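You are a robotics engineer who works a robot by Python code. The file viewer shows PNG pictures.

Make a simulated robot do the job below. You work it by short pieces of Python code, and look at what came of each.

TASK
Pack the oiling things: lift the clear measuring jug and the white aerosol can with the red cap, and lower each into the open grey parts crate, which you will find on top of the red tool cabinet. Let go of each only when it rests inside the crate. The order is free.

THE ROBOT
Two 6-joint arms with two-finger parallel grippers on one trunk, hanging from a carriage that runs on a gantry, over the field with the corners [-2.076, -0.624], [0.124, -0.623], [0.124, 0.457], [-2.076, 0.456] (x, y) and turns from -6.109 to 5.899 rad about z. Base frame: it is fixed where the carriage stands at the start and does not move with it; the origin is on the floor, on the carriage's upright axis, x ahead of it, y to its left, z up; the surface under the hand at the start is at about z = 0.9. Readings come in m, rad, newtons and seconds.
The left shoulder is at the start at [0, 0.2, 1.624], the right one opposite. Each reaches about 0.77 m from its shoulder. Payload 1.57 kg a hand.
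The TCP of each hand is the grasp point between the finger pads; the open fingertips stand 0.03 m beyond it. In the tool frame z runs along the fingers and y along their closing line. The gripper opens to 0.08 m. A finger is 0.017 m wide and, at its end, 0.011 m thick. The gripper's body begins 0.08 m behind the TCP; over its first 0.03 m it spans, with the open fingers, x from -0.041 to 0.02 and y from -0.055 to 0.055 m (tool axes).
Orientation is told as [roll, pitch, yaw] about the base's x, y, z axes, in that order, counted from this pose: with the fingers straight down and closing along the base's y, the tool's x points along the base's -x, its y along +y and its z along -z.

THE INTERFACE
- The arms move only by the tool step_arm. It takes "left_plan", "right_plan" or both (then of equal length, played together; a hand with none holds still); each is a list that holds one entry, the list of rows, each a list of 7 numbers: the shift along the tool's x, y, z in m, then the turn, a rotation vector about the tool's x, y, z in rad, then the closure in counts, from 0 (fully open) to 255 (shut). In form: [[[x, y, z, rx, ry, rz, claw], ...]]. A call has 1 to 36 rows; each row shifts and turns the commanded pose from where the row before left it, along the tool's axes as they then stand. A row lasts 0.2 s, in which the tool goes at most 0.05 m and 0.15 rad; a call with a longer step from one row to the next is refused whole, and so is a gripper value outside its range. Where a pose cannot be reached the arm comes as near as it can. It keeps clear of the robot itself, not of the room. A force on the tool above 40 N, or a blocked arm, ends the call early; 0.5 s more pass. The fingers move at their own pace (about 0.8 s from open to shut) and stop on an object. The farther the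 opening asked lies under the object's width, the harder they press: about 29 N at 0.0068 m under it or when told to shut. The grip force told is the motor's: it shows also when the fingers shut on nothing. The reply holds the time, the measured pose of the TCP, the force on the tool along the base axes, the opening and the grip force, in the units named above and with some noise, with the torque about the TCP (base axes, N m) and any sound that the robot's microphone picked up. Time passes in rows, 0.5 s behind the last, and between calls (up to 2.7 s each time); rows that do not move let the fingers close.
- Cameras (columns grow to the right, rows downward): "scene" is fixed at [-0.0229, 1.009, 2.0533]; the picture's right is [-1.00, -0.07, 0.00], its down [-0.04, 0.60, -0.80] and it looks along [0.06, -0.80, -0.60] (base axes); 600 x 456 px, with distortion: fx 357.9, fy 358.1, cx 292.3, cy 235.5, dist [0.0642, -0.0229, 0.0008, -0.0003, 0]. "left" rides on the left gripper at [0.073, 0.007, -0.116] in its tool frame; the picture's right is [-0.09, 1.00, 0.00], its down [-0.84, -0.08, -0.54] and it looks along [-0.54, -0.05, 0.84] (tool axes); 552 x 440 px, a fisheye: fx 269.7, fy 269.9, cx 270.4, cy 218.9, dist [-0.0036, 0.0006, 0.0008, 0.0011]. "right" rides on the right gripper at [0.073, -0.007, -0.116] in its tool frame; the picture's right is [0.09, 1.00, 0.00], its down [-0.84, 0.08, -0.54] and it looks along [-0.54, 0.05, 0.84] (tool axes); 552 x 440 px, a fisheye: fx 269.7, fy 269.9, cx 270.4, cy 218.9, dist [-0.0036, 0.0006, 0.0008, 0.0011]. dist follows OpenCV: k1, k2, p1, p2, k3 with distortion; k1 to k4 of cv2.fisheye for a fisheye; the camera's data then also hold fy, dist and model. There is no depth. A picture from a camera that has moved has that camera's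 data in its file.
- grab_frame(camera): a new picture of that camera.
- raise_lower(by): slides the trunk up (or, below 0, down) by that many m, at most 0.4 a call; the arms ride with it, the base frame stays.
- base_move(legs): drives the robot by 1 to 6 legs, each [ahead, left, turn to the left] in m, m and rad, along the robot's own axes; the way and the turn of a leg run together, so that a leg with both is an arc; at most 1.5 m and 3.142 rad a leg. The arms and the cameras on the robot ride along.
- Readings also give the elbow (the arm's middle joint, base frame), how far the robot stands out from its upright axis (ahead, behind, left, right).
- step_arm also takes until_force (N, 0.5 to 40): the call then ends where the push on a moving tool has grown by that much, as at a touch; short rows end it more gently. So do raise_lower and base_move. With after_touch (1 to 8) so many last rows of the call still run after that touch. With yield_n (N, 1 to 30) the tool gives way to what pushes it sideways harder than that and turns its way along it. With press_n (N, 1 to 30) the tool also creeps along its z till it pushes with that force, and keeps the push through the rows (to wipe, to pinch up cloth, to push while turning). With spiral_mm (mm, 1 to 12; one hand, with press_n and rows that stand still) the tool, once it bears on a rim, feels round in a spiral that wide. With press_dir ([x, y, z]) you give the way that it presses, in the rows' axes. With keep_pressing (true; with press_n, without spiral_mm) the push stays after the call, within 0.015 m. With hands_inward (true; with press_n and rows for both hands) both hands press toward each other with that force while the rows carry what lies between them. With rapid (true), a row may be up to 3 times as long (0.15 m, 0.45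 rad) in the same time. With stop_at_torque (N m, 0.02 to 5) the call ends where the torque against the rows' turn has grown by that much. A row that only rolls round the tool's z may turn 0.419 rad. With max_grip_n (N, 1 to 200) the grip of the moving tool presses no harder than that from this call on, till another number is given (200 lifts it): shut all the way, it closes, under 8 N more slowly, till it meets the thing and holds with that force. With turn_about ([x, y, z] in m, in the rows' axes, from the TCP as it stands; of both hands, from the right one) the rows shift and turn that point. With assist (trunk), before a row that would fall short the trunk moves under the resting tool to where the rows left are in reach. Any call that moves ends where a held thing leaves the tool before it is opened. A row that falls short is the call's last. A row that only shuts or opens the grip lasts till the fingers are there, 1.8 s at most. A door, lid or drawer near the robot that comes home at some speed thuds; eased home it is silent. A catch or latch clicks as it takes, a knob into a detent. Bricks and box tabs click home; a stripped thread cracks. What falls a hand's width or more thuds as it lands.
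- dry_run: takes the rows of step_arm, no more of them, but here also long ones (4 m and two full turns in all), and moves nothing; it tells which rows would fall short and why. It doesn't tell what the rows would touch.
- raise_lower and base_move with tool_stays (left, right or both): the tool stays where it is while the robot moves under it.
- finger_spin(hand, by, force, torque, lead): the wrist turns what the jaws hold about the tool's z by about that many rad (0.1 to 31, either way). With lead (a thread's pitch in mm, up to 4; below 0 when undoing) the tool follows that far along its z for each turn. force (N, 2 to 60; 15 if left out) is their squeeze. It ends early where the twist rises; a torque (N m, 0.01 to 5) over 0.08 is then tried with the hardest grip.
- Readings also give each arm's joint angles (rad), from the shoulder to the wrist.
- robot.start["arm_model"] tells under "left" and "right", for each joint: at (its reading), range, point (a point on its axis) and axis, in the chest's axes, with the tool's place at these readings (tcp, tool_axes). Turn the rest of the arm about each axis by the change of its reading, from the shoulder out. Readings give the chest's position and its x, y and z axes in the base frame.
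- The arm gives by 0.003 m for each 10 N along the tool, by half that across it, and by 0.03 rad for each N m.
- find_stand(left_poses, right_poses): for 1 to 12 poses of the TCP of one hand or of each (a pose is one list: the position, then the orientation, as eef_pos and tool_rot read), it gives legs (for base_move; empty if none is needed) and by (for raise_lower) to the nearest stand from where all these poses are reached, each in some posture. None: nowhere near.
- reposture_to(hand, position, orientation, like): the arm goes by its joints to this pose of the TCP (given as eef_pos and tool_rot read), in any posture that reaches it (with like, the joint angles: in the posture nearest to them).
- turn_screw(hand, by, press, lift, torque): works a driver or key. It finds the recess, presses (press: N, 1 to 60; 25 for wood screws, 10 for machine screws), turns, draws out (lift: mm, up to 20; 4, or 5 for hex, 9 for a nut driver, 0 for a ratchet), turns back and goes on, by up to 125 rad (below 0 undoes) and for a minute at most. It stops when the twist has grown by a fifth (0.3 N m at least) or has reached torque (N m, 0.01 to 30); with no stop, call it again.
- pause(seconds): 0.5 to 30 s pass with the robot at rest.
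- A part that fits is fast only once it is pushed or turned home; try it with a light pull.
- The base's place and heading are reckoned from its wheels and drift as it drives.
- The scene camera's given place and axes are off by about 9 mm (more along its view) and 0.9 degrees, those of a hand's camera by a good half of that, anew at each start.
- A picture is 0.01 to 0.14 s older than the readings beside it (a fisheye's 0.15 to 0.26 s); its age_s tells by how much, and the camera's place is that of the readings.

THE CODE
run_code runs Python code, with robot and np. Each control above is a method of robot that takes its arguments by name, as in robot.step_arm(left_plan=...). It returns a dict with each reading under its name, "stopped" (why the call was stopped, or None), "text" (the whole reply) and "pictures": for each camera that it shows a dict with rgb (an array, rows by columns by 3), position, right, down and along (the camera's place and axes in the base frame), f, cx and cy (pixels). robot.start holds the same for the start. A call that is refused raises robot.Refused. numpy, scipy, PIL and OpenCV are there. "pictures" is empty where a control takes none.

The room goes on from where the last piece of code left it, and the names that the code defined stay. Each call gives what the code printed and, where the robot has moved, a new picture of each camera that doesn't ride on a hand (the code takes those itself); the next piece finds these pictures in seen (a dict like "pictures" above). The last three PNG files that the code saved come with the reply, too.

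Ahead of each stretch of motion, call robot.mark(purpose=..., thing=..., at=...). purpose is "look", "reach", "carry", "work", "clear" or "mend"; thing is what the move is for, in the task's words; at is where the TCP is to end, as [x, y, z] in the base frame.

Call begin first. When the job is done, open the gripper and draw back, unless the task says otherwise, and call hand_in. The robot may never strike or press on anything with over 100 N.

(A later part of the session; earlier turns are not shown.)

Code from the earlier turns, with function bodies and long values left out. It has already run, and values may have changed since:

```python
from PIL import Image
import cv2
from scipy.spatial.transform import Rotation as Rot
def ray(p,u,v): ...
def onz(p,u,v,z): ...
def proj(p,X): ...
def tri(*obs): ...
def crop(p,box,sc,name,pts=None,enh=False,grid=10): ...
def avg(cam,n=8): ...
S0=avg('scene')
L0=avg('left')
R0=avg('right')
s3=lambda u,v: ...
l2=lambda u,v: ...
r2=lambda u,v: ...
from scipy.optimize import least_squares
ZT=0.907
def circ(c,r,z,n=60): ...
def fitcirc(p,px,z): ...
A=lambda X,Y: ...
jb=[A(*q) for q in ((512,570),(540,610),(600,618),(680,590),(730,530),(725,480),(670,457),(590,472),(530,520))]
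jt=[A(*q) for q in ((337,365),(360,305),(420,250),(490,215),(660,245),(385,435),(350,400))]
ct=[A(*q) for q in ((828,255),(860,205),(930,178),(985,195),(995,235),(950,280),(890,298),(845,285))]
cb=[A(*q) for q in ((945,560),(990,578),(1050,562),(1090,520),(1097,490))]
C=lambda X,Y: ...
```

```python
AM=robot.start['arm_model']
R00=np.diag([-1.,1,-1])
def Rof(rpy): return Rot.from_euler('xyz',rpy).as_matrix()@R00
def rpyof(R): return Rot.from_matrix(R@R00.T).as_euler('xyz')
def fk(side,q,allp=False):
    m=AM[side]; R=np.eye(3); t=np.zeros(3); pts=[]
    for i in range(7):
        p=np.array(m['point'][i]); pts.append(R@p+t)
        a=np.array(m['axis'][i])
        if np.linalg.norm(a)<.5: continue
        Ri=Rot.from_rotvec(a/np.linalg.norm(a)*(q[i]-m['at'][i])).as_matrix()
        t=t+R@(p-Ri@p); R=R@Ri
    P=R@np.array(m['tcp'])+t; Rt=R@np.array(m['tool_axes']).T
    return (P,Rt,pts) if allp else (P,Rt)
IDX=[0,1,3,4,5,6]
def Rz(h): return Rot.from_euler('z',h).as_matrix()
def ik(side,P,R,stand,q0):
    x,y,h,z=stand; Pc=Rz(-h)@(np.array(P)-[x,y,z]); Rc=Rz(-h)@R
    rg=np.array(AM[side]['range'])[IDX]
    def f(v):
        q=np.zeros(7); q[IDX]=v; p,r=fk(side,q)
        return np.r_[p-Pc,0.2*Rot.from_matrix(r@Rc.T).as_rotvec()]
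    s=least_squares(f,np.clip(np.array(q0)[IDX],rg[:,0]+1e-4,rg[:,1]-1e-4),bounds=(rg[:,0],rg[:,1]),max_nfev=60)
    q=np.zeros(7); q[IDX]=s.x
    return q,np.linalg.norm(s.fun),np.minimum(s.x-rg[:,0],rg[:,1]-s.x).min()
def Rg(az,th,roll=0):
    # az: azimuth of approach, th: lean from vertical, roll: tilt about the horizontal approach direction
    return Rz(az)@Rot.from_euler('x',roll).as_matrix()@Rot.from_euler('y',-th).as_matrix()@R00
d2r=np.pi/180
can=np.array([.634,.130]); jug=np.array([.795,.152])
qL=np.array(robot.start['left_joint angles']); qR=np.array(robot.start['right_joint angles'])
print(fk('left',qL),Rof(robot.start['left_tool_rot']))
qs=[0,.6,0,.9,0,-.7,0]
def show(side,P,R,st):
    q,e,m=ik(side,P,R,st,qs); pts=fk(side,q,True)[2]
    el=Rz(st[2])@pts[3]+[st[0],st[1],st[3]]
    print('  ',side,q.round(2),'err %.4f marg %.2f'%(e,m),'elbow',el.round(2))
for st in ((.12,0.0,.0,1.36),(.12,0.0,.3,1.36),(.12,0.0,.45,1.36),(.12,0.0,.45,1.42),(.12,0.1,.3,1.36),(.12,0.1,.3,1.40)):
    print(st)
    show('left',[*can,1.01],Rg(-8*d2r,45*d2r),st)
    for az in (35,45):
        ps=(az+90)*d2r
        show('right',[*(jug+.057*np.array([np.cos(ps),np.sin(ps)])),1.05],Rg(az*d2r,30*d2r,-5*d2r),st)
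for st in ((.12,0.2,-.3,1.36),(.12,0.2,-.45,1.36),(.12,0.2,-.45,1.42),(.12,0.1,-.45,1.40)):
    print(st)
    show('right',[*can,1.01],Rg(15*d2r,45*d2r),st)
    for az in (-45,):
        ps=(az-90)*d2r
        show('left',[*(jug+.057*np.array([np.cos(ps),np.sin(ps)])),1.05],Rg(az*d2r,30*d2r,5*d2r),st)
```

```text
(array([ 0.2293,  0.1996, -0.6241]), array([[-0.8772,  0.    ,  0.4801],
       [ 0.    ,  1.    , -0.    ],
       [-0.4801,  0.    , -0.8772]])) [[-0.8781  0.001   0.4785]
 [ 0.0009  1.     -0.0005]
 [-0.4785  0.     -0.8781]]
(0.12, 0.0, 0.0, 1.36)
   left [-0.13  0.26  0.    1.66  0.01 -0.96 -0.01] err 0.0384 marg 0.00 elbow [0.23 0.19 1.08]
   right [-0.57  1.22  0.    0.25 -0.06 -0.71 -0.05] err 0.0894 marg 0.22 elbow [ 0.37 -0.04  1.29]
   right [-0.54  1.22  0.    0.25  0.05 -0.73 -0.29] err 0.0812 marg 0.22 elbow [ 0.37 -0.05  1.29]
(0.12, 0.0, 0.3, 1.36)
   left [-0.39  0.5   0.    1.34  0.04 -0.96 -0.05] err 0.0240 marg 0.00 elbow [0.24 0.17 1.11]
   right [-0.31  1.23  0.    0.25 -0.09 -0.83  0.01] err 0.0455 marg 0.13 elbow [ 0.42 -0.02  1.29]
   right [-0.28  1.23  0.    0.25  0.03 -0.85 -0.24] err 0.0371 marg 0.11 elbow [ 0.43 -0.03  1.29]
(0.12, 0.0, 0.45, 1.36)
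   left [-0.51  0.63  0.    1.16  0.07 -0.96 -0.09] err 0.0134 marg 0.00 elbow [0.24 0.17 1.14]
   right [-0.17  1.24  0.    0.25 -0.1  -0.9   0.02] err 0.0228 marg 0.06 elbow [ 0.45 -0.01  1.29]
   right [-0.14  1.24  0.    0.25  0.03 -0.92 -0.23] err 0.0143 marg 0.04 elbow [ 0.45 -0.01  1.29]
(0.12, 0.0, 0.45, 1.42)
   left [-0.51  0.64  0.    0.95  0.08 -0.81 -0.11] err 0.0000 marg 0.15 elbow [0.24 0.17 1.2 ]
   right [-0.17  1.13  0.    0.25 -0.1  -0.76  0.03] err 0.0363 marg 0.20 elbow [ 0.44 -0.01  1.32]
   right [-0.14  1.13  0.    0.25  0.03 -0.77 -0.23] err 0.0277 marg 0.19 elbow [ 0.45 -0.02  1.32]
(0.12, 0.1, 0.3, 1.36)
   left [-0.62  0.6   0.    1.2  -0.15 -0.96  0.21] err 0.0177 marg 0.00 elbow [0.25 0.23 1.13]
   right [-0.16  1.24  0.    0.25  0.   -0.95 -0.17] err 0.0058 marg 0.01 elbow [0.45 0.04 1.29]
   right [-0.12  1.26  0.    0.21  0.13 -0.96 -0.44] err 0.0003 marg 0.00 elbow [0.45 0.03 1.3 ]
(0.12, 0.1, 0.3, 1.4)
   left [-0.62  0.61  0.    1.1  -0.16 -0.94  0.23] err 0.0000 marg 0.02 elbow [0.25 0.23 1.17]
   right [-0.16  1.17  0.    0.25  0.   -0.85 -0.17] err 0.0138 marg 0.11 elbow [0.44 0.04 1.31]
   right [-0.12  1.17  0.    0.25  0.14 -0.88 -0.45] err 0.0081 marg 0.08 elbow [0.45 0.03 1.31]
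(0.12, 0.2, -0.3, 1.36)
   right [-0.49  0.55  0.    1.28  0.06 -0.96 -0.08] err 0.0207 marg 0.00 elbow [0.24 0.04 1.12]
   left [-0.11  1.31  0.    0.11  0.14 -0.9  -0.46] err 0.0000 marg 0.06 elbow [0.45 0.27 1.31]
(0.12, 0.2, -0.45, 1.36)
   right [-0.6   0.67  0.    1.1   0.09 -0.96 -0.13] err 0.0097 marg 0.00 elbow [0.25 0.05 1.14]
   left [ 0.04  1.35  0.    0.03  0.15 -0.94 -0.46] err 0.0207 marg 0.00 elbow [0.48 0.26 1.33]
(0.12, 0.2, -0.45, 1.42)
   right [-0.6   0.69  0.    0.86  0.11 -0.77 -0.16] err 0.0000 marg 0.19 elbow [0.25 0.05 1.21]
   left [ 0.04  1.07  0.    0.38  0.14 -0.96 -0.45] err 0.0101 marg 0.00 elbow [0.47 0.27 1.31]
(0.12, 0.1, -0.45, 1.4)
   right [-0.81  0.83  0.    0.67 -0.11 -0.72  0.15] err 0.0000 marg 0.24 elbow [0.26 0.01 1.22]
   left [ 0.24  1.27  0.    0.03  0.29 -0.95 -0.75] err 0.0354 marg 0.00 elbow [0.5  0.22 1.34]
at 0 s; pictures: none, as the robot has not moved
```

```python
B=lambda X,Y:(365+X/8-.5,145+Y/8-.5)
print('crate foot',onz(S0,*B(655,522),.97),onz(S0,*B(1088,568),.97),'inner far',onz(S0,*B(975,300),.973))
for z in (1.07,1.09,1.11,1.13): print(z,[onz(S0,*B(*q),z)[:2] for q in ((678,388),(1170,432),(1032,160),(615,125))])
print('spout',onz(S0,97.5,290.5,1.055),onz(S0,85,293.5,1.055),onz(S0,103,298,1.055))
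print('head',[onz(*s3(620,150),z) for z in (1.75,1.8,1.85)])
print('gauge',[onz(*s3(180,1060),z) for z in (1.15,1.2,1.25)],onz(*s3(255,1225),.96),'probe',onz(*s3(322,1168),1.05))
print('spray',onz(*s3(482,720),ZT),[onz(*s3(445,575),z) for z in (1.15,1.2)])
for st in ((.115,0.2,-.3,1.38),(.115,0.17,-.35,1.38),(.115,0.15,-.4,1.38),(.115,0.1,-.4,1.38),(.115,0.1,-.3,1.38),(.115,0.05,-.3,1.38)):
    print(st)
    for th in (52,):
        R=Rg(18*d2r,th*d2r); P=np.array([*can,1.005])
        show('right',P,R,st); show('right',P-R[:,2]*.11,R,st)
    for az in (-48,):
        ps=(az-90)*d2r; R=Rg(az*d2r,32*d2r,5*d2r); P=np.array([*(jug+.057*np.array([np.cos(ps),np.sin(ps)])),1.04])
        show('left',P,R,st); show('left',P+[-.02,.02,.08],R,st)
```

```text
crate foot [-0.7484 -0.746   0.97  ] [-1.0171 -0.7072  0.97  ] inner far [-1.0723 -1.0836  0.973 ]
1.07 [array([-0.7409, -0.7564]), array([-1.0382, -0.7182]), array([-1.0979, -1.1279]), array([-0.803 , -1.1748])]
1.09 [array([-0.7263, -0.7204]), array([-1.0176, -0.683 ]), array([-1.076 , -1.0845]), array([-0.7872, -1.1303])]
1.11 [array([-0.7117, -0.6845]), array([-0.9969, -0.6479]), array([-1.0542, -1.041 ]), array([-0.7713, -1.0859])]
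1.13 [array([-0.6971, -0.6486]), array([-0.9763, -0.6128]), array([-1.0323, -0.9975]), array([-0.7554, -1.0415])]
spout [0.7927 0.0767 1.055 ] [0.8307 0.0947 1.055 ] [0.7528 0.1129 1.055 ]
head [array([ 0.4921, -0.7484,  1.75  ]), array([ 0.4072, -0.4587,  1.8   ]), array([ 0.3223, -0.169 ,  1.85  ])]
gauge [array([0.6938, 0.413 , 1.15  ]), array([0.6541, 0.446 , 1.2   ]), array([0.6144, 0.479 , 1.25  ])] [0.6533 0.4699 0.96  ] probe [0.5639 0.4567 1.05  ]
spray [ 0.7794 -0.4394  0.907 ] [array([ 0.8161, -0.5172,  1.15  ]), array([ 0.7697, -0.4327,  1.2   ])]
(0.115, 0.2, -0.3, 1.38)
   right [-0.46  0.51  0.    1.25  0.16 -0.86 -0.2 ] err 0.0000 marg 0.10 elbow [0.23 0.04 1.13]
   right [-0.43  0.18  0.    1.85  0.16 -0.96 -0.18] err 0.0391 marg 0.00 elbow [0.14 0.02 1.09]
   left [-0.09  1.18  0.    0.25  0.21 -0.89 -0.56] err 0.0036 marg 0.07 elbow [0.44 0.28 1.3 ]
   left [-0.07  1.42  0.    0.03  0.22 -0.96 -0.58] err 0.0292 marg 0.00 elbow [0.46 0.28 1.37]
(0.115, 0.17, -0.35, 1.38)
   right [-0.57  0.57  0.    1.14  0.1  -0.81 -0.13] err 0.0000 marg 0.15 elbow [0.23 0.02 1.14]
   right [-0.55  0.23  0.    1.79  0.1  -0.96 -0.12] err 0.0361 marg 0.00 elbow [0.15 0.   1.09]
   left [ 0.02  1.18  0.    0.27  0.25 -0.96 -0.63] err 0.0119 marg 0.00 elbow [0.46 0.26 1.29]
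   left [ 0.04  1.4   0.    0.03  0.26 -0.96 -0.65] err 0.0489 marg 0.00 elbow [0.47 0.26 1.36]
(0.115, 0.15, -0.4, 1.38)
   right [-0.65  0.63  0.    1.04  0.07 -0.76 -0.09] err 0.0000 marg 0.20 elbow [0.24 0.02 1.15]
   right [-0.64  0.28  0.    1.73  0.07 -0.96 -0.08] err 0.0337 marg 0.00 elbow [ 0.15 -0.01  1.1 ]
   left [ 0.11  1.28  0.    0.03  0.3  -0.88 -0.73] err 0.0214 marg 0.00 elbow [0.48 0.25 1.32]
   left [ 0.12  0.64  0.    1.26  0.27 -0.96 -0.58] err 0.1064 marg 0.00 elbow [0.39 0.28 1.16]
(0.115, 0.1, -0.4, 1.38)
   right [-0.76  0.7   0.    0.9  -0.05 -0.69  0.06] err 0.0000 marg 0.27 elbow [ 0.24 -0.01  1.17]
   right [-0.76  0.34  0.    1.66 -0.05 -0.96  0.05] err 0.0306 marg 0.00 elbow [ 0.16 -0.04  1.11]
   left [ 0.22  1.28  0.    0.03  0.36 -0.94 -0.86] err 0.0299 marg 0.00 elbow [0.49 0.23 1.32]
   left [ 0.21  0.53  0.    1.41  0.32 -0.96 -0.66] err 0.1147 marg 0.00 elbow [0.37 0.25 1.13]
(0.115, 0.1, -0.3, 1.38)
   right [-0.68  0.63  0.    1.04 -0.08 -0.76  0.1 ] err 0.0000 marg 0.20 elbow [ 0.25 -0.01  1.15]
   right [-0.7   0.28  0.    1.73 -0.08 -0.96  0.09] err 0.0338 marg 0.00 elbow [ 0.16 -0.05  1.1 ]
   left [ 0.1   1.28  0.    0.03  0.36 -0.89 -0.84] err 0.0156 marg 0.00 elbow [0.47 0.23 1.32]
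   left [ 0.12  1.38  0.    0.03  0.34 -0.96 -0.82] err 0.0599 marg 0.00 elbow [0.47 0.24 1.36]
(0.115, 0.05, -0.3, 1.38)
   right [-0.79  0.73  0.    0.83 -0.22 -0.68  0.27] err 0.0000 marg 0.28 elbow [ 0.26 -0.03  1.18]
   right [-0.82  0.36  0.    1.62 -0.19 -0.96  0.21] err 0.0311 marg 0.00 elbow [ 0.18 -0.07  1.11]
   left [ 0.21  1.28  0.    0.03  0.41 -0.94 -0.97] err 0.0208 marg 0.00 elbow [0.47 0.21 1.32]
   left [ 0.21  0.62  0.    1.26  0.38 -0.96 -0.78] err 0.1146 marg 0.00 elbow [0.38 0.22 1.15]
at 0 s; pictures: none, as the robot has not moved
```

```python
def marg(side,P,R,st):
    q,e,m=ik(side,P,R,st,[0,.6,0,1.0,0,-.7,0])
    return (min(m,(q[3]-.3)/2) if e<1e-4 else -e),q
res=[]
for h in (-.4,-.5,-.6,-.7,-.8):
  for y in (.1,.15,.2,.25,.3):
    for z in (1.40,1.43,1.46,1.49):
        st=(.115,y,h,z)
        sh=np.array([.115,y])+Rz(h)[:2,:2]@[0,-.2]; azc=np.arctan2(*(can-sh)[::-1])
        ms=[marg('right',[*can,1.005],Rg(azc,52*d2r),st)[0]]
        if ms[0]<0: continue
        az=-45*d2r; ps=az-np.pi/2; Pj=np.array([*(jug+.057*np.array([np.cos(ps),np.sin(ps)])),1.04])
        ms.append(marg('left',Pj,Rg(az,35*d2r,5*d2r),st)[0])
        if ms[1]<0: continue
        ms.append(marg('left',Pj+[-.015,.015,.07],Rg(az,48*d2r,5*d2r),st)[0])
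        ms.append(marg('right',[*(can-.1*np.array([np.cos(azc),np.sin(azc)])),1.05],Rg(azc,58*d2r),st)[0])
        res.append((min(ms),st,np.round(ms,2),round(azc,2)))
res.sort(key=lambda r:-r[0])
for r in res[:14]: print(r)
```

```text
(np.float64(-0.019818976182162888), (0.115, 0.25, -0.5, 1.43), array([ 0.23,  0.06, -0.02,  0.13]), np.float64(0.09))
(np.float64(-0.023075295578620744), (0.115, 0.2, -0.4, 1.43), array([ 0.28,  0.08, -0.02,  0.12]), np.float64(0.19))
(np.float64(-0.02992076780312957), (0.115, 0.3, -0.6, 1.4), array([ 0.25,  0.01, -0.03,  0.03]), np.float64(-0.01))
at 0 s; pictures: none, as the robot has not moved
```

```python
def jugpose(az,th,z,r=.058):
    ps=az+np.pi/2
    return np.array([*(jug+r*np.array([np.cos(ps),np.sin(ps)])),z]),Rg(az,th,-5*d2r)
P_,R_=jugpose(45*d2r,40*d2r,1.04); print(P_,R_)
res=[]
for h in (.35,.45,.55,.65,.75):
  for y in (-.05,0,.05,.1,.15):
    for z in (1.40,1.42,1.44,1.46):
        st=(.118,y,h,z)
        sh=np.array([.118,y])+Rz(h)[:2,:2]@[0,.2]; azc=np.arctan2(*(can-sh)[::-1])
        ms=[marg('left',[*can,1.005],Rg(azc,52*d2r),st)[0]]
        if ms[0]<0: continue
        ms.append(marg('right',*jugpose(45*d2r,40*d2r,1.04),st)[0])
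        if ms[1]<0: continue
        ms.append(marg('right',*jugpose(45*d2r,52*d2r,1.10),st)[0])
        ms.append(marg('left',[*(can-.1*np.array([np.cos(azc),np.sin(azc)])),1.05],Rg(azc,58*d2r),st)[0])
        res.append((round(min(ms),3),st,np.round(ms,2),round(azc,2)))
res.sort(key=lambda r:-r[0])
for r in res[:14]: print(r)
print('wall', onz(*s3(850,842),0),onz(*s3(1700,897),0))
```

```text
[0.754 0.193 1.04 ] [[-0.5021 -0.7044  0.5017]
 [-0.5813  0.7044  0.4073]
 [-0.6403 -0.0872 -0.7631]]
(np.float64(0.048), (0.118, 0, 0.55, 1.42), array([0.24, 0.05, 0.07, 0.1 ]), np.float64(-0.07))
(np.float64(0.037), (0.118, 0.05, 0.45, 1.42), array([0.3 , 0.13, 0.04, 0.08]), np.float64(-0.16))
(np.float64(0.035), (0.118, 0.05, 0.55, 1.44), array([0.09, 0.1 , 0.04, 0.19]), np.float64(-0.14))
(np.float64(0.013), (0.118, -0.05, 0.65, 1.4), array([0.22, 0.01, 0.05, 0.04]), np.float64(0.03))
(np.float64(0.008), (0.118, 0.1, 0.35, 1.42), array([0.33, 0.12, 0.01, 0.08]), np.float64(-0.26))
(np.float64(0.007), (0.118, 0.1, 0.45, 1.44), array([0.15, 0.08, 0.01, 0.18]), np.float64(-0.24))
(np.float64(0.001), (0.118, 0, 0.55, 1.4), array([0.3 , 0.1 , 0.  , 0.02]), np.float64(-0.07))
(np.float64(-0.001), (0.118, 0, 0.65, 1.42), array([ 0.12,  0.05, -0.  ,  0.12]), np.float64(-0.05))
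(np.float64(-0.002), (0.118, 0.15, 0.35, 1.44), array([ 0.16,  0.07, -0.  ,  0.18]), np.float64(-0.34))
(np.float64(-0.005), (0.118, 0.05, 0.45, 1.4), array([ 0.26,  0.04, -0.  ,  0.  ]), np.float64(-0.16))
(np.float64(-0.005), (0.118, 0.05, 0.55, 1.42), array([ 0.21,  0.01, -0.  ,  0.11]), np.float64(-0.14))
(np.float64(-0.005), (0.118, -0.05, 0.75, 1.4), array([ 0.06,  0.02, -0.  ,  0.07]), np.float64(0.05))
(np.float64(-0.008), (0.118, 0.1, 0.35, 1.4), array([ 0.24,  0.01, -0.01, -0.  ]), np.float64(-0.26))
wall [ 0.2138 -1.1221  0.    ] [-1.9514 -1.1002  0.    ]
at 0 s; pictures: none, as the robot has not moved
```

```python
from scipy.interpolate import CubicSpline, PchipInterpolator
from scipy.spatial.transform import RotationSpline
cur=robot.start
def upd(r):
    global cur
    cur=r
    print('stopped:',r['stopped'],'| t',r['clock'],'| stand',np.round(stand(),4))
    for s in ('left','right'):
        print(' ',s,r[s+'_eef_pos'],r[s+'_tool_rot'],'F',r[s+'_wrist_force'],'M',r[s+'_moment'],'w',r[s+'_grip_width'],r[s+'_grip_force'],'q',r[s+'_joint angles'])
    for ln in r['text'].split('\n'):
        if not any(ln.startswith(k) for k in ('left_','right_','clock','chest','robot x','stands','trunk')): print('  >',ln)
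    return r
def stand():
    c=np.array(cur['chest position']); a=np.array(cur['chest axes'])
    return (c[0],c[1],np.arctan2(a[0][1],a[0][0]),c[2])
def pose(s): return np.array(cur[s+'_eef_pos']),Rof(cur[s+'_tool_rot'])
def leg_to(x,y,h,fr=None):
    x0,y0,h0=fr if fr is not None else cur['robot x, y, heading']; th=h-h0
    d=Rz(-h0)[:2,:2]@[x-x0,y-y0]
    V=np.eye(2) if abs(th)<1e-6 else np.array([[np.sin(th),-(1-np.cos(th))],[1-np.cos(th),np.sin(th)]])/th
    a=np.linalg.solve(V,d); return [float(a[0]),float(a[1]),float(th)]
def path(wps,n,ts=None,ease=True):
    # wps: list of (P,R); a smooth path through them in n rows
    Ps=np.array([w[0] for w in wps],float); Rs=Rot.from_matrix(np.array([w[1] for w in wps]))
    if ts is None:
        d=np.linalg.norm(np.diff(Ps,axis=0),axis=1)+.15*(Rs[:-1].inv()*Rs[1:]).magnitude()+1e-4
        ts=np.r_[0,np.cumsum(d)]/d.sum()
    u=np.linspace(0,1,n+1)
    if ease: u=.35*u+.65*(u*u*(3-2*u))
    fP=PchipInterpolator(ts,Ps,axis=0)
    fR=PchipInterpolator(ts,(Rs*Rs[0].inv()).as_rotvec(),axis=0)
    return [(fP(t),(Rot.from_rotvec(fR(t))*Rs[0]).as_matrix()) for t in u]
def rows(pp,claw):
    n=len(pp)-1; cl=np.broadcast_to(claw,(n,)); out=[]
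    for i in range(n):
        (P0,R0_),(P1,R1_)=pp[i],pp[i+1]
        out.append([*map(float,R0_.T@(P1-P0)),*map(float,Rot.from_matrix(R0_.T@R1_).as_rotvec()),float(round(cl[i]))])
    return out
def check(side,pp,st=None,q0=None):
    st=st or stand(); q=np.array(cur[side+'_joint angles'] if q0 is None else q0); ms=[];es=[];el=[]
    for P,R in pp:
        q,e,m=ik(side,P,R,st,q); ms.append(min(m,q[3]-.25)); es.append(e)
    r=np.array(rows(pp,0))
    print(side,'max err %.4f'%max(es),'margins',np.round(ms,2),'step %.3f %.3f'%(np.linalg.norm(r[:,:3],axis=1).max(),np.linalg.norm(r[:,3:6],axis=1).max()),'q end',q.round(2))
    return q
def hold(side,n): return [pose(side)]*(n+1)
lg=leg_to(.118,.03,.5); print(lg)
robot.mark(purpose='reach',thing='white aerosol can with the red cap',at=[.634,.130,1.005])
r=upd(robot.base_move(legs=[lg]))
print(r['text'])
```

```text
[0.12085375897567827, -0.0016379809362706125, 0.502]
stopped: None | t 1.9 | stand [0.117  0.0274 0.5051 1.624 ]
  left [0.2217, 0.3141, 0.999] [0.001, -0.5, 0.503] F [-0.6, 0.0, -0.3] M [0.03, 0.01, 0.0] w 0.0801 0.1 q [0.0, -0.363, 0.0, 1.487, 0.002, -0.623, 0.0]
  right [0.431, 0.1475, 0.9992] [0.0, 0.002, 0.505] F [0.1, 0.0, 0.8] M [-0.01, 0.01, 0.0] w 0.08 0.0 q [-0.426, 0.572, 0.0, 0.389, 0.0, -0.96, 0.426]
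clock: 1.9
left_eef_pos: [0.2217, 0.3141, 0.999]
left_tool_rot: [0.001, -0.5, 0.503]
left_wrist_force: [-0.6, 0.0, -0.3]
left_moment: [0.03, 0.01, 0.0]
left_grip_width: 0.0801
left_grip_force: 0.1
left_joint angles: [0.0, -0.363, 0.0, 1.487, 0.002, -0.623, 0.0]
left_elbow: [-0.0455, 0.165, 1.3268]
right_eef_pos: [0.431, 0.1475, 0.9992]
right_tool_rot: [0.0, 0.002, 0.505]
right_wrist_force: [0.1, 0.0, 0.8]
right_moment: [-0.01, 0.01, 0.0]
right_grip_width: 0.08
right_grip_force: 0.0
right_joint angles: [-0.426, 0.572, 0.0, 0.389, 0.0, -0.96, 0.426]
right_elbow: [0.3273, 0.0086, 1.389]
trunk travel left (down, up): [-0.623, 0.013]
robot x, y, heading: [0.1168, 0.03, 0.507]
stands out: [0.381, 0.136, 0.263, 0.283]
chest position: [0.117, 0.0274, 1.624]
chest axes: [[0.8751, 0.4839, 0.0], [-0.4839, 0.8751, 0.0], [0.0, 0.0, 1.0]]
at 2 s; pictures: scene
```

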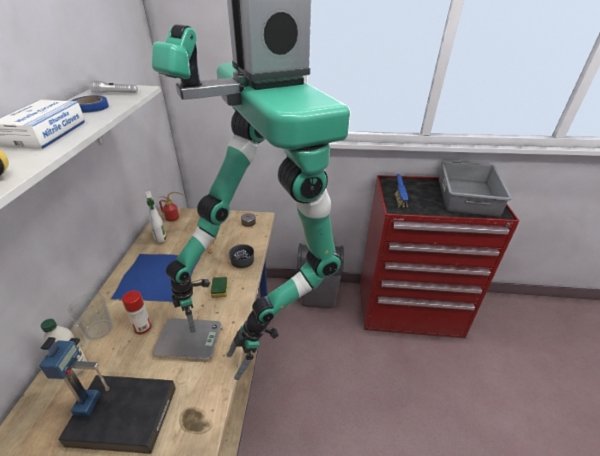

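```python
L1=avg('left',5); R1=avg('right',5)
Image.fromarray(L1['rgb']).resize((1104,880),Image.LANCZOS).save('a.png')
azc=-.13; dc=np.array([np.cos(azc),np.sin(azc),0])
DZ=.199
stL=(*stand()[:3],1.624-DZ)
Lpre=(np.array([*can,1.06])-.105*dc,Rg(azc,60*d2r))
Rwait=(np.array([.63,-.03,1.12]),Rg(32*d2r,56*d2r))
show('left',*Lpre,stL); show('right',*Rwait,stL)
up=np.array([0,0,DZ])
n=14
ppL=path([pose('left'),(np.array([.40,.235,1.10]),Rg(.15,45*d2r)),(Lpre[0]+up,Lpre[1])],n)
ppR=path([pose('right'),(np.array([.55,.075,1.11]),Rg(.54,30*d2r)),(Rwait[0]+up,Rwait[1])],n)
check('left',ppL);check('right',ppR)
print(robot.dry_run(left_plan=[rows(ppL,0)],right_plan=[rows(ppR,0)])['text'])
print([round(np.linalg.norm(a[0]-b[0]),2) for a,b in zip(ppL,ppR)])
```

```text
left [-0.61  0.17  0.    1.71  0.03 -0.84 -0.03] err 0.0000 marg 0.12 elbow [0.1  0.19 1.13]
   right [ 0.38 -0.07  0.    2.11  0.4  -0.96 -0.43] err 0.0399 marg 0.00 elbow [ 0.22 -0.15  1.12]
left max err 0.0000 margins [0.34 0.34 0.34 0.34 0.33 0.31 0.3  0.28 0.26 0.24 0.21 0.18 0.16 0.14
 0.12] step 0.041 0.079 q end [-0.61  0.17  0.    1.71  0.03 -0.84 -0.03]
right max err 0.0399 margins [0. 0. 0. 0. 0. 0. 0. 0. 0. 0. 0. 0. 0. 0. 0.] step 0.040 0.098 q end [ 0.38 -0.07  0.    2.11  0.4  -0.96 -0.43]
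left hand would fall short: row 9, 10, 11, 12, 13, 14 (row 9: the arm would meet the other arm; short by 0.029 m and 0.052 rad; another posture of the arm reaches the last pose; with assist the robot looks for a place from which the rows are in reach)
right hand would fall short: row 1, 2, 3, 4, 5, 6, 7, 8, 9, 10, 11, 12, 13, 14 (row 1: joint 5 at its end (1 is at the shoulder); short by 0.012 m and 0.035 rad; another posture of the arm reaches the last pose; with assist the robot looks for a place from which the rows are in reach)
[np.float64(0.27), np.float64(0.27), np.float64(0.26), np.float64(0.26), np.float64(0.25), np.float64(0.25), np.float64(0.24), np.float64(0.24), np.float64(0.23), np.float64(0.22), np.float64(0.22), np.float64(0.22), np.float64(0.21), np.float64(0.21), np.float64(0.21)]
at 2 s; pictures: scene, a.png
```

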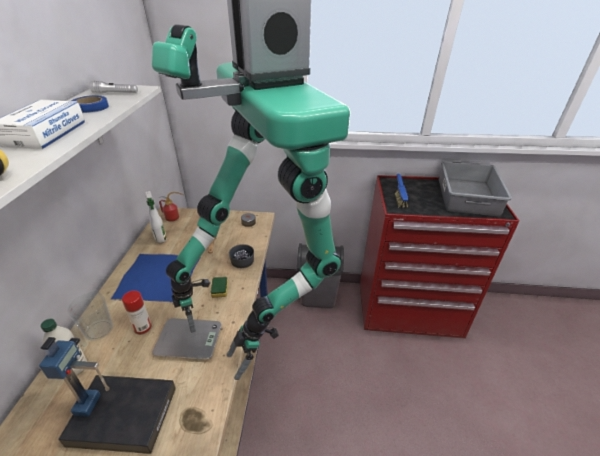

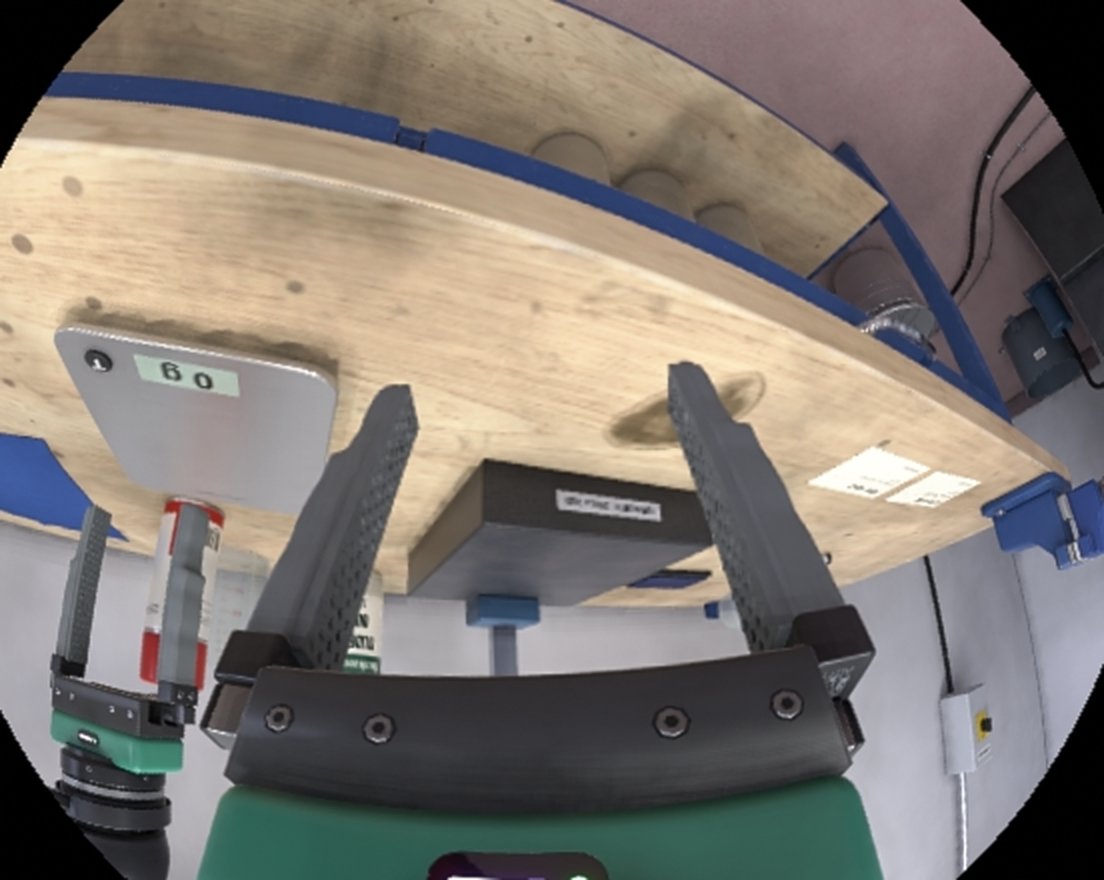

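```python
def world(side,q,st=None):
    st=st or stand(); P,R=fk(side,q); return Rz(st[2])@P+[st[0],st[1],st[3]],Rz(st[2])@R
def jpath(side,qs_,n,st=None,ts=None):
    Q=np.array(qs_,float)
    if ts is None:
        d=np.linalg.norm(np.diff(Q,axis=0),axis=1)+1e-4; ts=np.r_[0,np.cumsum(d)]/d.sum()
    u=np.linspace(0,1,n+1); u=.35*u+.65*(u*u*(3-2*u))
    f=PchipInterpolator(ts,Q,axis=0)
    return [world(side,f(t),st) for t in u]
Rwait=(np.array([.725,-.07,1.10]),Rg(14*d2r,62*d2r))
show('right',*Rwait,stL)
qRw=ik('right',*Rwait,stL,qs)[0]; qLp=ik('left',*Lpre,stL,qs)[0]
n=14
q0=np.array(cur['right_joint angles'])
qm=(q0+qRw)/2; qm[5]=-.84
ppR=jpath('right',[q0,qm,qRw],n)
ppL=path([pose('left'),(np.array([.40,.235,1.10]),Rg(.15,45*d2r)),(Lpre[0]+up,Lpre[1])],n)
check('left',ppL);check('right',ppR)
print(np.array([p[0] for p in ppR]))
print(robot.dry_run(left_plan=[rows(ppL,0)],right_plan=[rows(ppR,0)])['text'])
print([round(float(np.linalg.norm(a[0]-b[0])),2) for a,b in zip(ppL,ppR)])
# will the left hand have room at the can with the right hand waiting?
Lg=(np.array([*can,1.005]),Rg(azc,52*d2r)); show('left',*Lg,stL)
for s,q in (('left',qLp),('left',ik('left',*Lg,stL,qs)[0]),('right',qRw)):
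    print(s,[(Rz(stL[2])@p+[stL[0],stL[1],stL[3]]).round(2) for p in np.array(fk(s,q,True)[2])[[3,5]]])
```

```text
right [ 0.41  0.2   0.    1.81  0.17 -0.94 -0.17] err 0.0000 marg 0.02 elbow [ 0.31 -0.14  1.13]
left max err 0.0000 margins [0.34 0.34 0.34 0.34 0.33 0.31 0.3  0.28 0.26 0.24 0.21 0.18 0.16 0.14
 0.12] step 0.041 0.079 q end [-0.61  0.17  0.    1.71  0.03 -0.84 -0.03]
right max err 0.0000 margins [0.   0.02 0.04 0.06 0.08 0.1  0.12 0.12 0.12 0.11 0.09 0.07 0.05 0.03
 0.02] step 0.052 0.117 q end [ 0.41  0.2   0.    1.81  0.17 -0.94 -0.17]
[[ 0.432   0.1463  1.0004]
 [ 0.4485  0.1518  1.0047]
 [ 0.4734  0.1579  1.0126]
 [ 0.5053  0.1619  1.0252]
 [ 0.542   0.1612  1.0429]
 [ 0.581   0.1537  1.066 ]
 [ 0.6192  0.1385  1.0935]
 [ 0.6535  0.1158  1.1242]
 [ 0.6819  0.0873  1.1565]
 [ 0.7032  0.0554  1.1888]
 [ 0.7172  0.0227  1.2195]
 [ 0.7246 -0.0082  1.2468]
 [ 0.7271 -0.0351  1.2698]
 [ 0.7265 -0.0561  1.2874]
 [ 0.725  -0.07    1.299 ]]
every row is in reach
[0.27, 0.26, 0.26, 0.26, 0.26, 0.27, 0.28, 0.28, 0.29, 0.29, 0.3, 0.3, 0.29, 0.29, 0.29]
   left [-0.62  0.66  0.    0.79  0.03 -0.54 -0.04] err 0.0000 marg 0.42 elbow [0.23 0.18 1.21]
left [array([0.1 , 0.19, 1.13]), array([0.34, 0.17, 1.17])]
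left [array([0.23, 0.18, 1.21]), array([0.46, 0.15, 1.14])]
right [array([ 0.31, -0.14,  1.13]), array([ 0.53, -0.12,  1.21])]
at 2 s; pictures: scene
```

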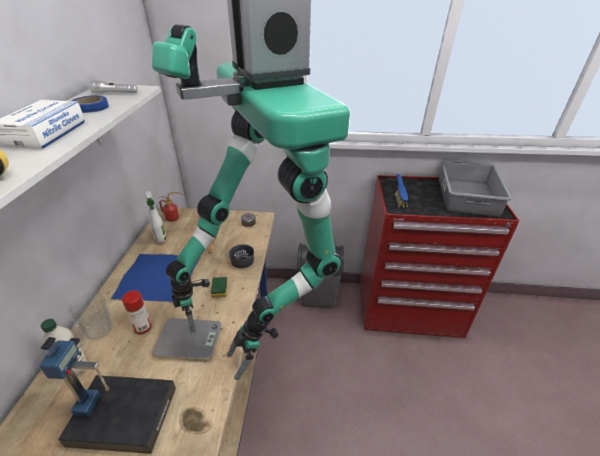

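```python
def handpts(P,R,w=.08):
    pts=[]
    for s in(-1,1):
        for z in np.linspace(-.08,.03,8):
            for x in (-.009,.009):
                pts+= [[x,s*w/2,z],[x,s*(w/2+.016),z]]
    for z in (-.08,-.11,-.15):
        for x in (-.041,-.01,.02):
            for y in (-.055,0,.055): pts.append([x,y,z])
    for x in (.055,.095):
        for y in (-.03,.03):
            for z in (-.10,-.14): pts.append([x,y,z])
    return P+np.array(pts)@R.T
def cyl_d(X,c,r,z1):
    dr=np.linalg.norm(X[:,:2]-c,axis=1)-r; dz=X[:,2]-z1
    return np.where((dr>0)&(dz>0),np.hypot(dr,dz),np.maximum(dr,dz)).min()
bottle=np.array([.775,.31])
qm=(q0+qRw)/2; qm[5]=-.86; qm[0]=.24; qm[1]=.33; qm[3]=1.13
n=15
ppR=jpath('right',[q0,qm,qRw],n,ts=[0,.52,1])
ppL=path([pose('left'),(np.array([.40,.235,1.10]),Rg(.15,45*d2r)),(Lpre[0]+up,Lpre[1])],n)
check('right',ppR)
print(np.array([p[0] for p in ppR]))
print('R-can',[round(float(cyl_d(handpts(*p),can,.033,1.085)),2) for p in ppR])
print('L-can',[round(float(cyl_d(handpts(*p),can,.033,1.085)),2) for p in ppL])
print('minz',min(handpts(*p)[:,2].min() for p in ppR),min(handpts(*p)[:,2].min() for p in ppL))
print(robot.dry_run(left_plan=[rows(ppL,0)],right_plan=[rows(ppR,0)])['text'])
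```

```text
right max err 0.0000 margins [0.   0.01 0.03 0.05 0.06 0.08 0.09 0.1  0.1  0.1  0.09 0.07 0.06 0.04
 0.03 0.02] step 0.050 0.114 q end [ 0.41  0.2   0.    1.81  0.17 -0.94 -0.17]
[[ 0.432   0.1463  1.0004]
 [ 0.4528  0.1412  1.002 ]
 [ 0.483   0.1315  1.0055]
 [ 0.5196  0.1156  1.012 ]
 [ 0.5593  0.0931  1.0225]
 [ 0.5983  0.0654  1.0376]
 [ 0.6334  0.0358  1.0578]
 [ 0.6627  0.0089  1.0829]
 [ 0.6853 -0.0105  1.1124]
 [ 0.7026 -0.0279  1.1444]
 [ 0.7149 -0.0439  1.177 ]
 [ 0.7226 -0.0568  1.2088]
 [ 0.7263 -0.0653  1.2384]
 [ 0.7271 -0.0695  1.2643]
 [ 0.7263 -0.0706  1.2849]
 [ 0.725  -0.07    1.299 ]]
R-can [0.11, 0.09, 0.07, 0.05, 0.04, -0.0, 0.0, 0.03, 0.06, 0.1, 0.13, 0.16, 0.19, 0.21, 0.23, 0.24]
L-can [0.36, 0.35, 0.33, 0.3, 0.28, 0.25, 0.22, 0.19, 0.16, 0.14, 0.13, 0.13, 0.13, 0.14, 0.15, 0.16]
minz 0.9703719660903964 0.9683085618443132
every row is in reach
at 2 s; pictures: scene
```

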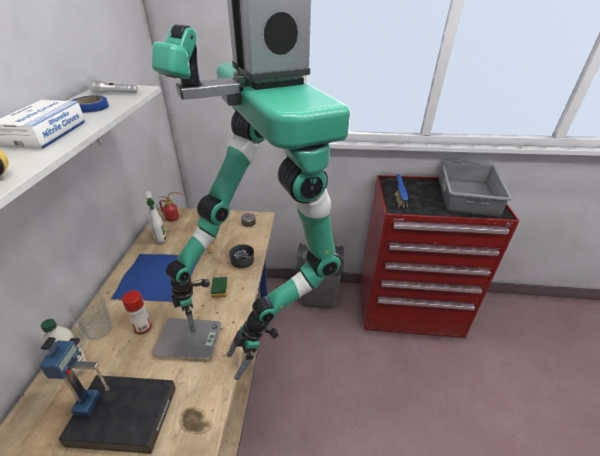

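```python
qm=(q0+qRw)/2; qm[5]=-.92; qm[0]=.22; qm[1]=.24; qm[3]=1.08
ppR=jpath('right',[q0,qm,qRw],n,ts=[0,.5,1])
check('right',ppR)
print(np.array([p[0] for p in ppR]))
print('R-can',[round(float(cyl_d(handpts(*p),can,.033,1.085)),3) for p in ppR])
print('minz',min(handpts(*p)[:,2].min() for p in ppR))
print(robot.dry_run(left_plan=[rows(ppL,0)],right_plan=[rows(ppR,0)])['text'])
```

```text
right max err 0.0000 margins [0.   0.   0.01 0.02 0.03 0.03 0.04 0.04 0.04 0.04 0.04 0.03 0.03 0.02
 0.02 0.02] step 0.051 0.118 q end [ 0.41  0.2   0.    1.81  0.17 -0.94 -0.17]
[[ 0.432   0.1463  1.0004]
 [ 0.446   0.1335  0.9969]
 [ 0.465   0.1139  0.9927]
 [ 0.4866  0.0889  0.9892]
 [ 0.5091  0.0608  0.9884]
 [ 0.5324  0.0327  0.9925]
 [ 0.5579  0.0077  1.0039]
 [ 0.5876 -0.011   1.0252]
 [ 0.6216 -0.0223  1.0579]
 [ 0.6528 -0.0345  1.0958]
 [ 0.6784 -0.0472  1.1363]
 [ 0.6979 -0.0582  1.1773]
 [ 0.7112 -0.0658  1.2164]
 [ 0.7193 -0.0697  1.2513]
 [ 0.7234 -0.0706  1.2795]
 [ 0.725  -0.07    1.299 ]]
R-can [0.107, 0.097, 0.09, 0.084, 0.075, 0.063, 0.061, 0.055, 0.058, 0.073, 0.097, 0.132, 0.167, 0.197, 0.221, 0.237]
minz 0.9540351030111578
every row is in reach
at 2 s; pictures: scene
```

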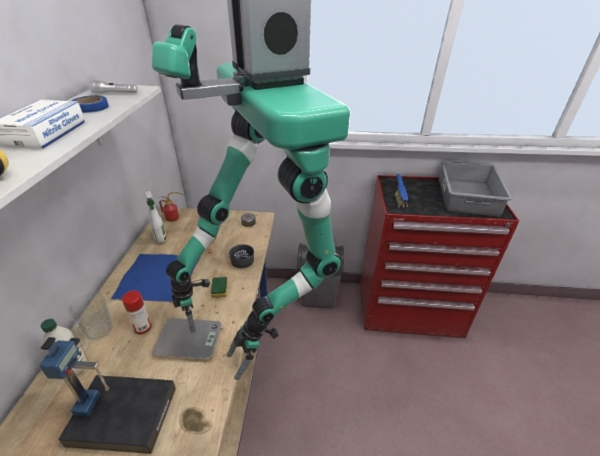

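```python
n=16
qm[3]=1.12; qm[1]=.25; qm[0]=.24
ppR=jpath('right',[q0,qm,qRw],n,ts=[0,.5,1])
ppL=path([pose('left'),(np.array([.40,.235,1.10]),Rg(.15,45*d2r)),(Lpre[0]+up,Lpre[1])],n)
check('right',ppR)
dmin=min(cyl_d(handpts(*p),can,.033,1.085) for p in ppR); zmin=min(handpts(*p)[:,2].min() for p in ppR); print(dmin,zmin)
d=robot.dry_run(left_plan=[rows(ppL,0)],right_plan=[rows(ppR,90)])['text']; print(d)
assert dmin>.045 and zmin>.955 and 'every row' in d
r=upd(robot.step_arm(left_plan=[rows(ppL,0)],right_plan=[rows(ppR,90)]))
L2=avg('left',5); R2=avg('right',5)
Image.fromarray(L2['rgb']).resize((1104,880),Image.LANCZOS).save('a.png')
Image.fromarray(R2['rgb']).resize((1104,880),Image.LANCZOS).save('b.png')
```

```text
right max err 0.0000 margins [0.   0.   0.01 0.02 0.02 0.03 0.04 0.04 0.04 0.04 0.04 0.04 0.03 0.03
 0.02 0.02 0.02] step 0.045 0.107 q end [ 0.41  0.2   0.    1.81  0.17 -0.94 -0.17]
0.04604424642692451 0.9615971852490102
every row is in reach
stopped: None | t 5.6 | stand [0.1173 0.0275 0.5054 1.624 ]
  left [0.528, 0.1433, 1.2621] [0.004, -1.044, -0.131] F [-1.0, -0.4, -0.4] M [-0.01, 0.03, 0.02] w 0.0801 0.0 q [-0.616, 0.168, 0.0, 1.733, 0.019, -0.857, -0.023]
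  right [0.7252, -0.0677, 1.2974] [-0.008, -1.077, 0.251] F [0.0, 0.5, -1.0] M [0.0, 0.0, -0.02] w 0.052 0.0 q [0.41, 0.202, 0.0, 1.806, 0.161, -0.942, -0.169]
  > left joints allow a turn about the tool's z of: [2.967, -2.967]
  > right joints allow a turn about the tool's z of: [3.142, -2.793]
at 6 s; pictures: scene, a.png, b.png
```

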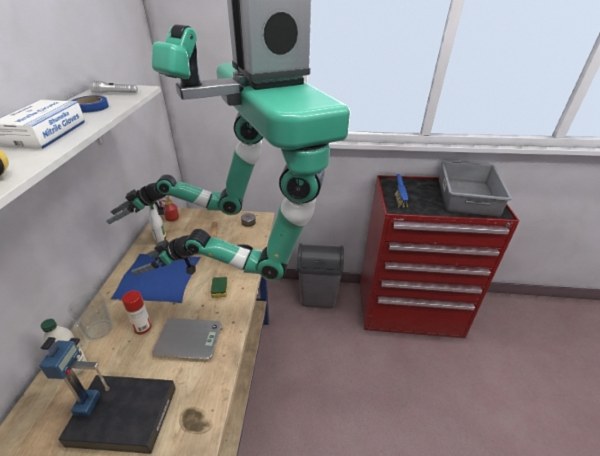

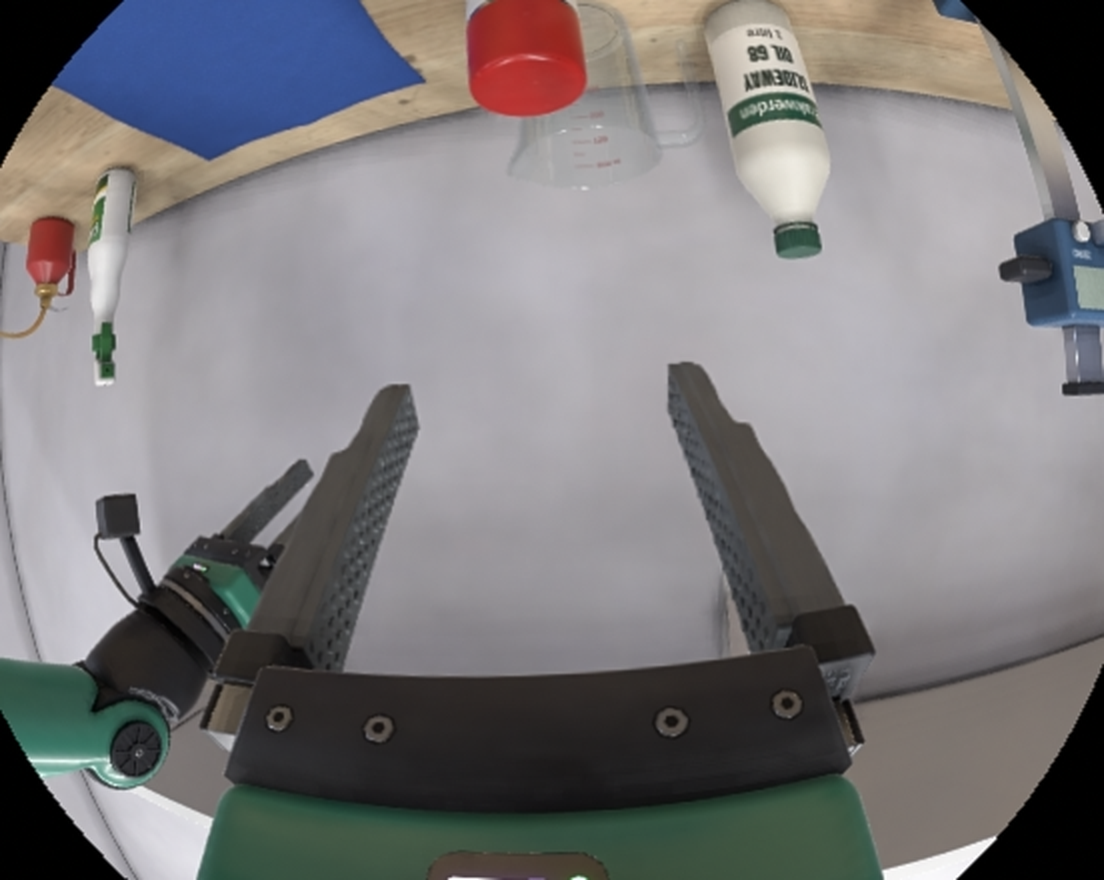

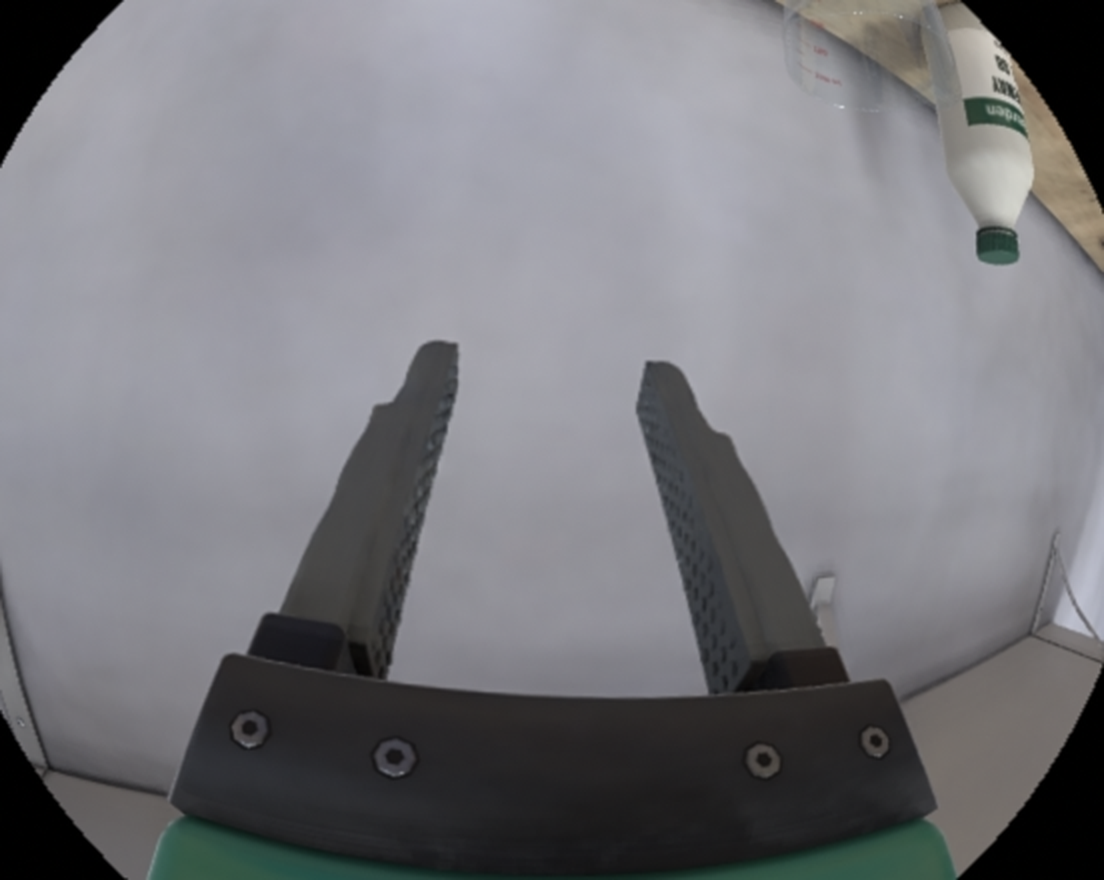

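```python
r=upd(robot.raise_lower(by=-DZ))
L3=avg('left',6); R3=avg('right',6)
Image.fromarray(L3['rgb']).resize((1104,880),Image.LANCZOS).save('a.png')
Image.fromarray(R3['rgb']).resize((1104,880),Image.LANCZOS).save('b.png')
crop(L2,(225,0,385,110),8,'c.png',enh=True)
```

```text
stopped: None | t 8.5 | stand [0.1171 0.0286 0.5054 1.4257]
  left [0.5271, 0.1444, 1.0631] [0.003, -1.044, -0.13] F [0.8, -0.7, -1.1] M [-0.01, 0.02, -0.01] w 0.0801 0.2 q [-0.616, 0.166, 0.0, 1.733, 0.019, -0.855, -0.023]
  right [0.7243, -0.0686, 1.098] [-0.004, -1.078, 0.249] F [0.1, -0.7, 0.3] M [0.0, -0.03, 0.01] w 0.052 0.0 q [0.41, 0.201, 0.0, 1.81, 0.161, -0.942, -0.168]
at 9 s; pictures: scene, a.png, b.png, c.png
```

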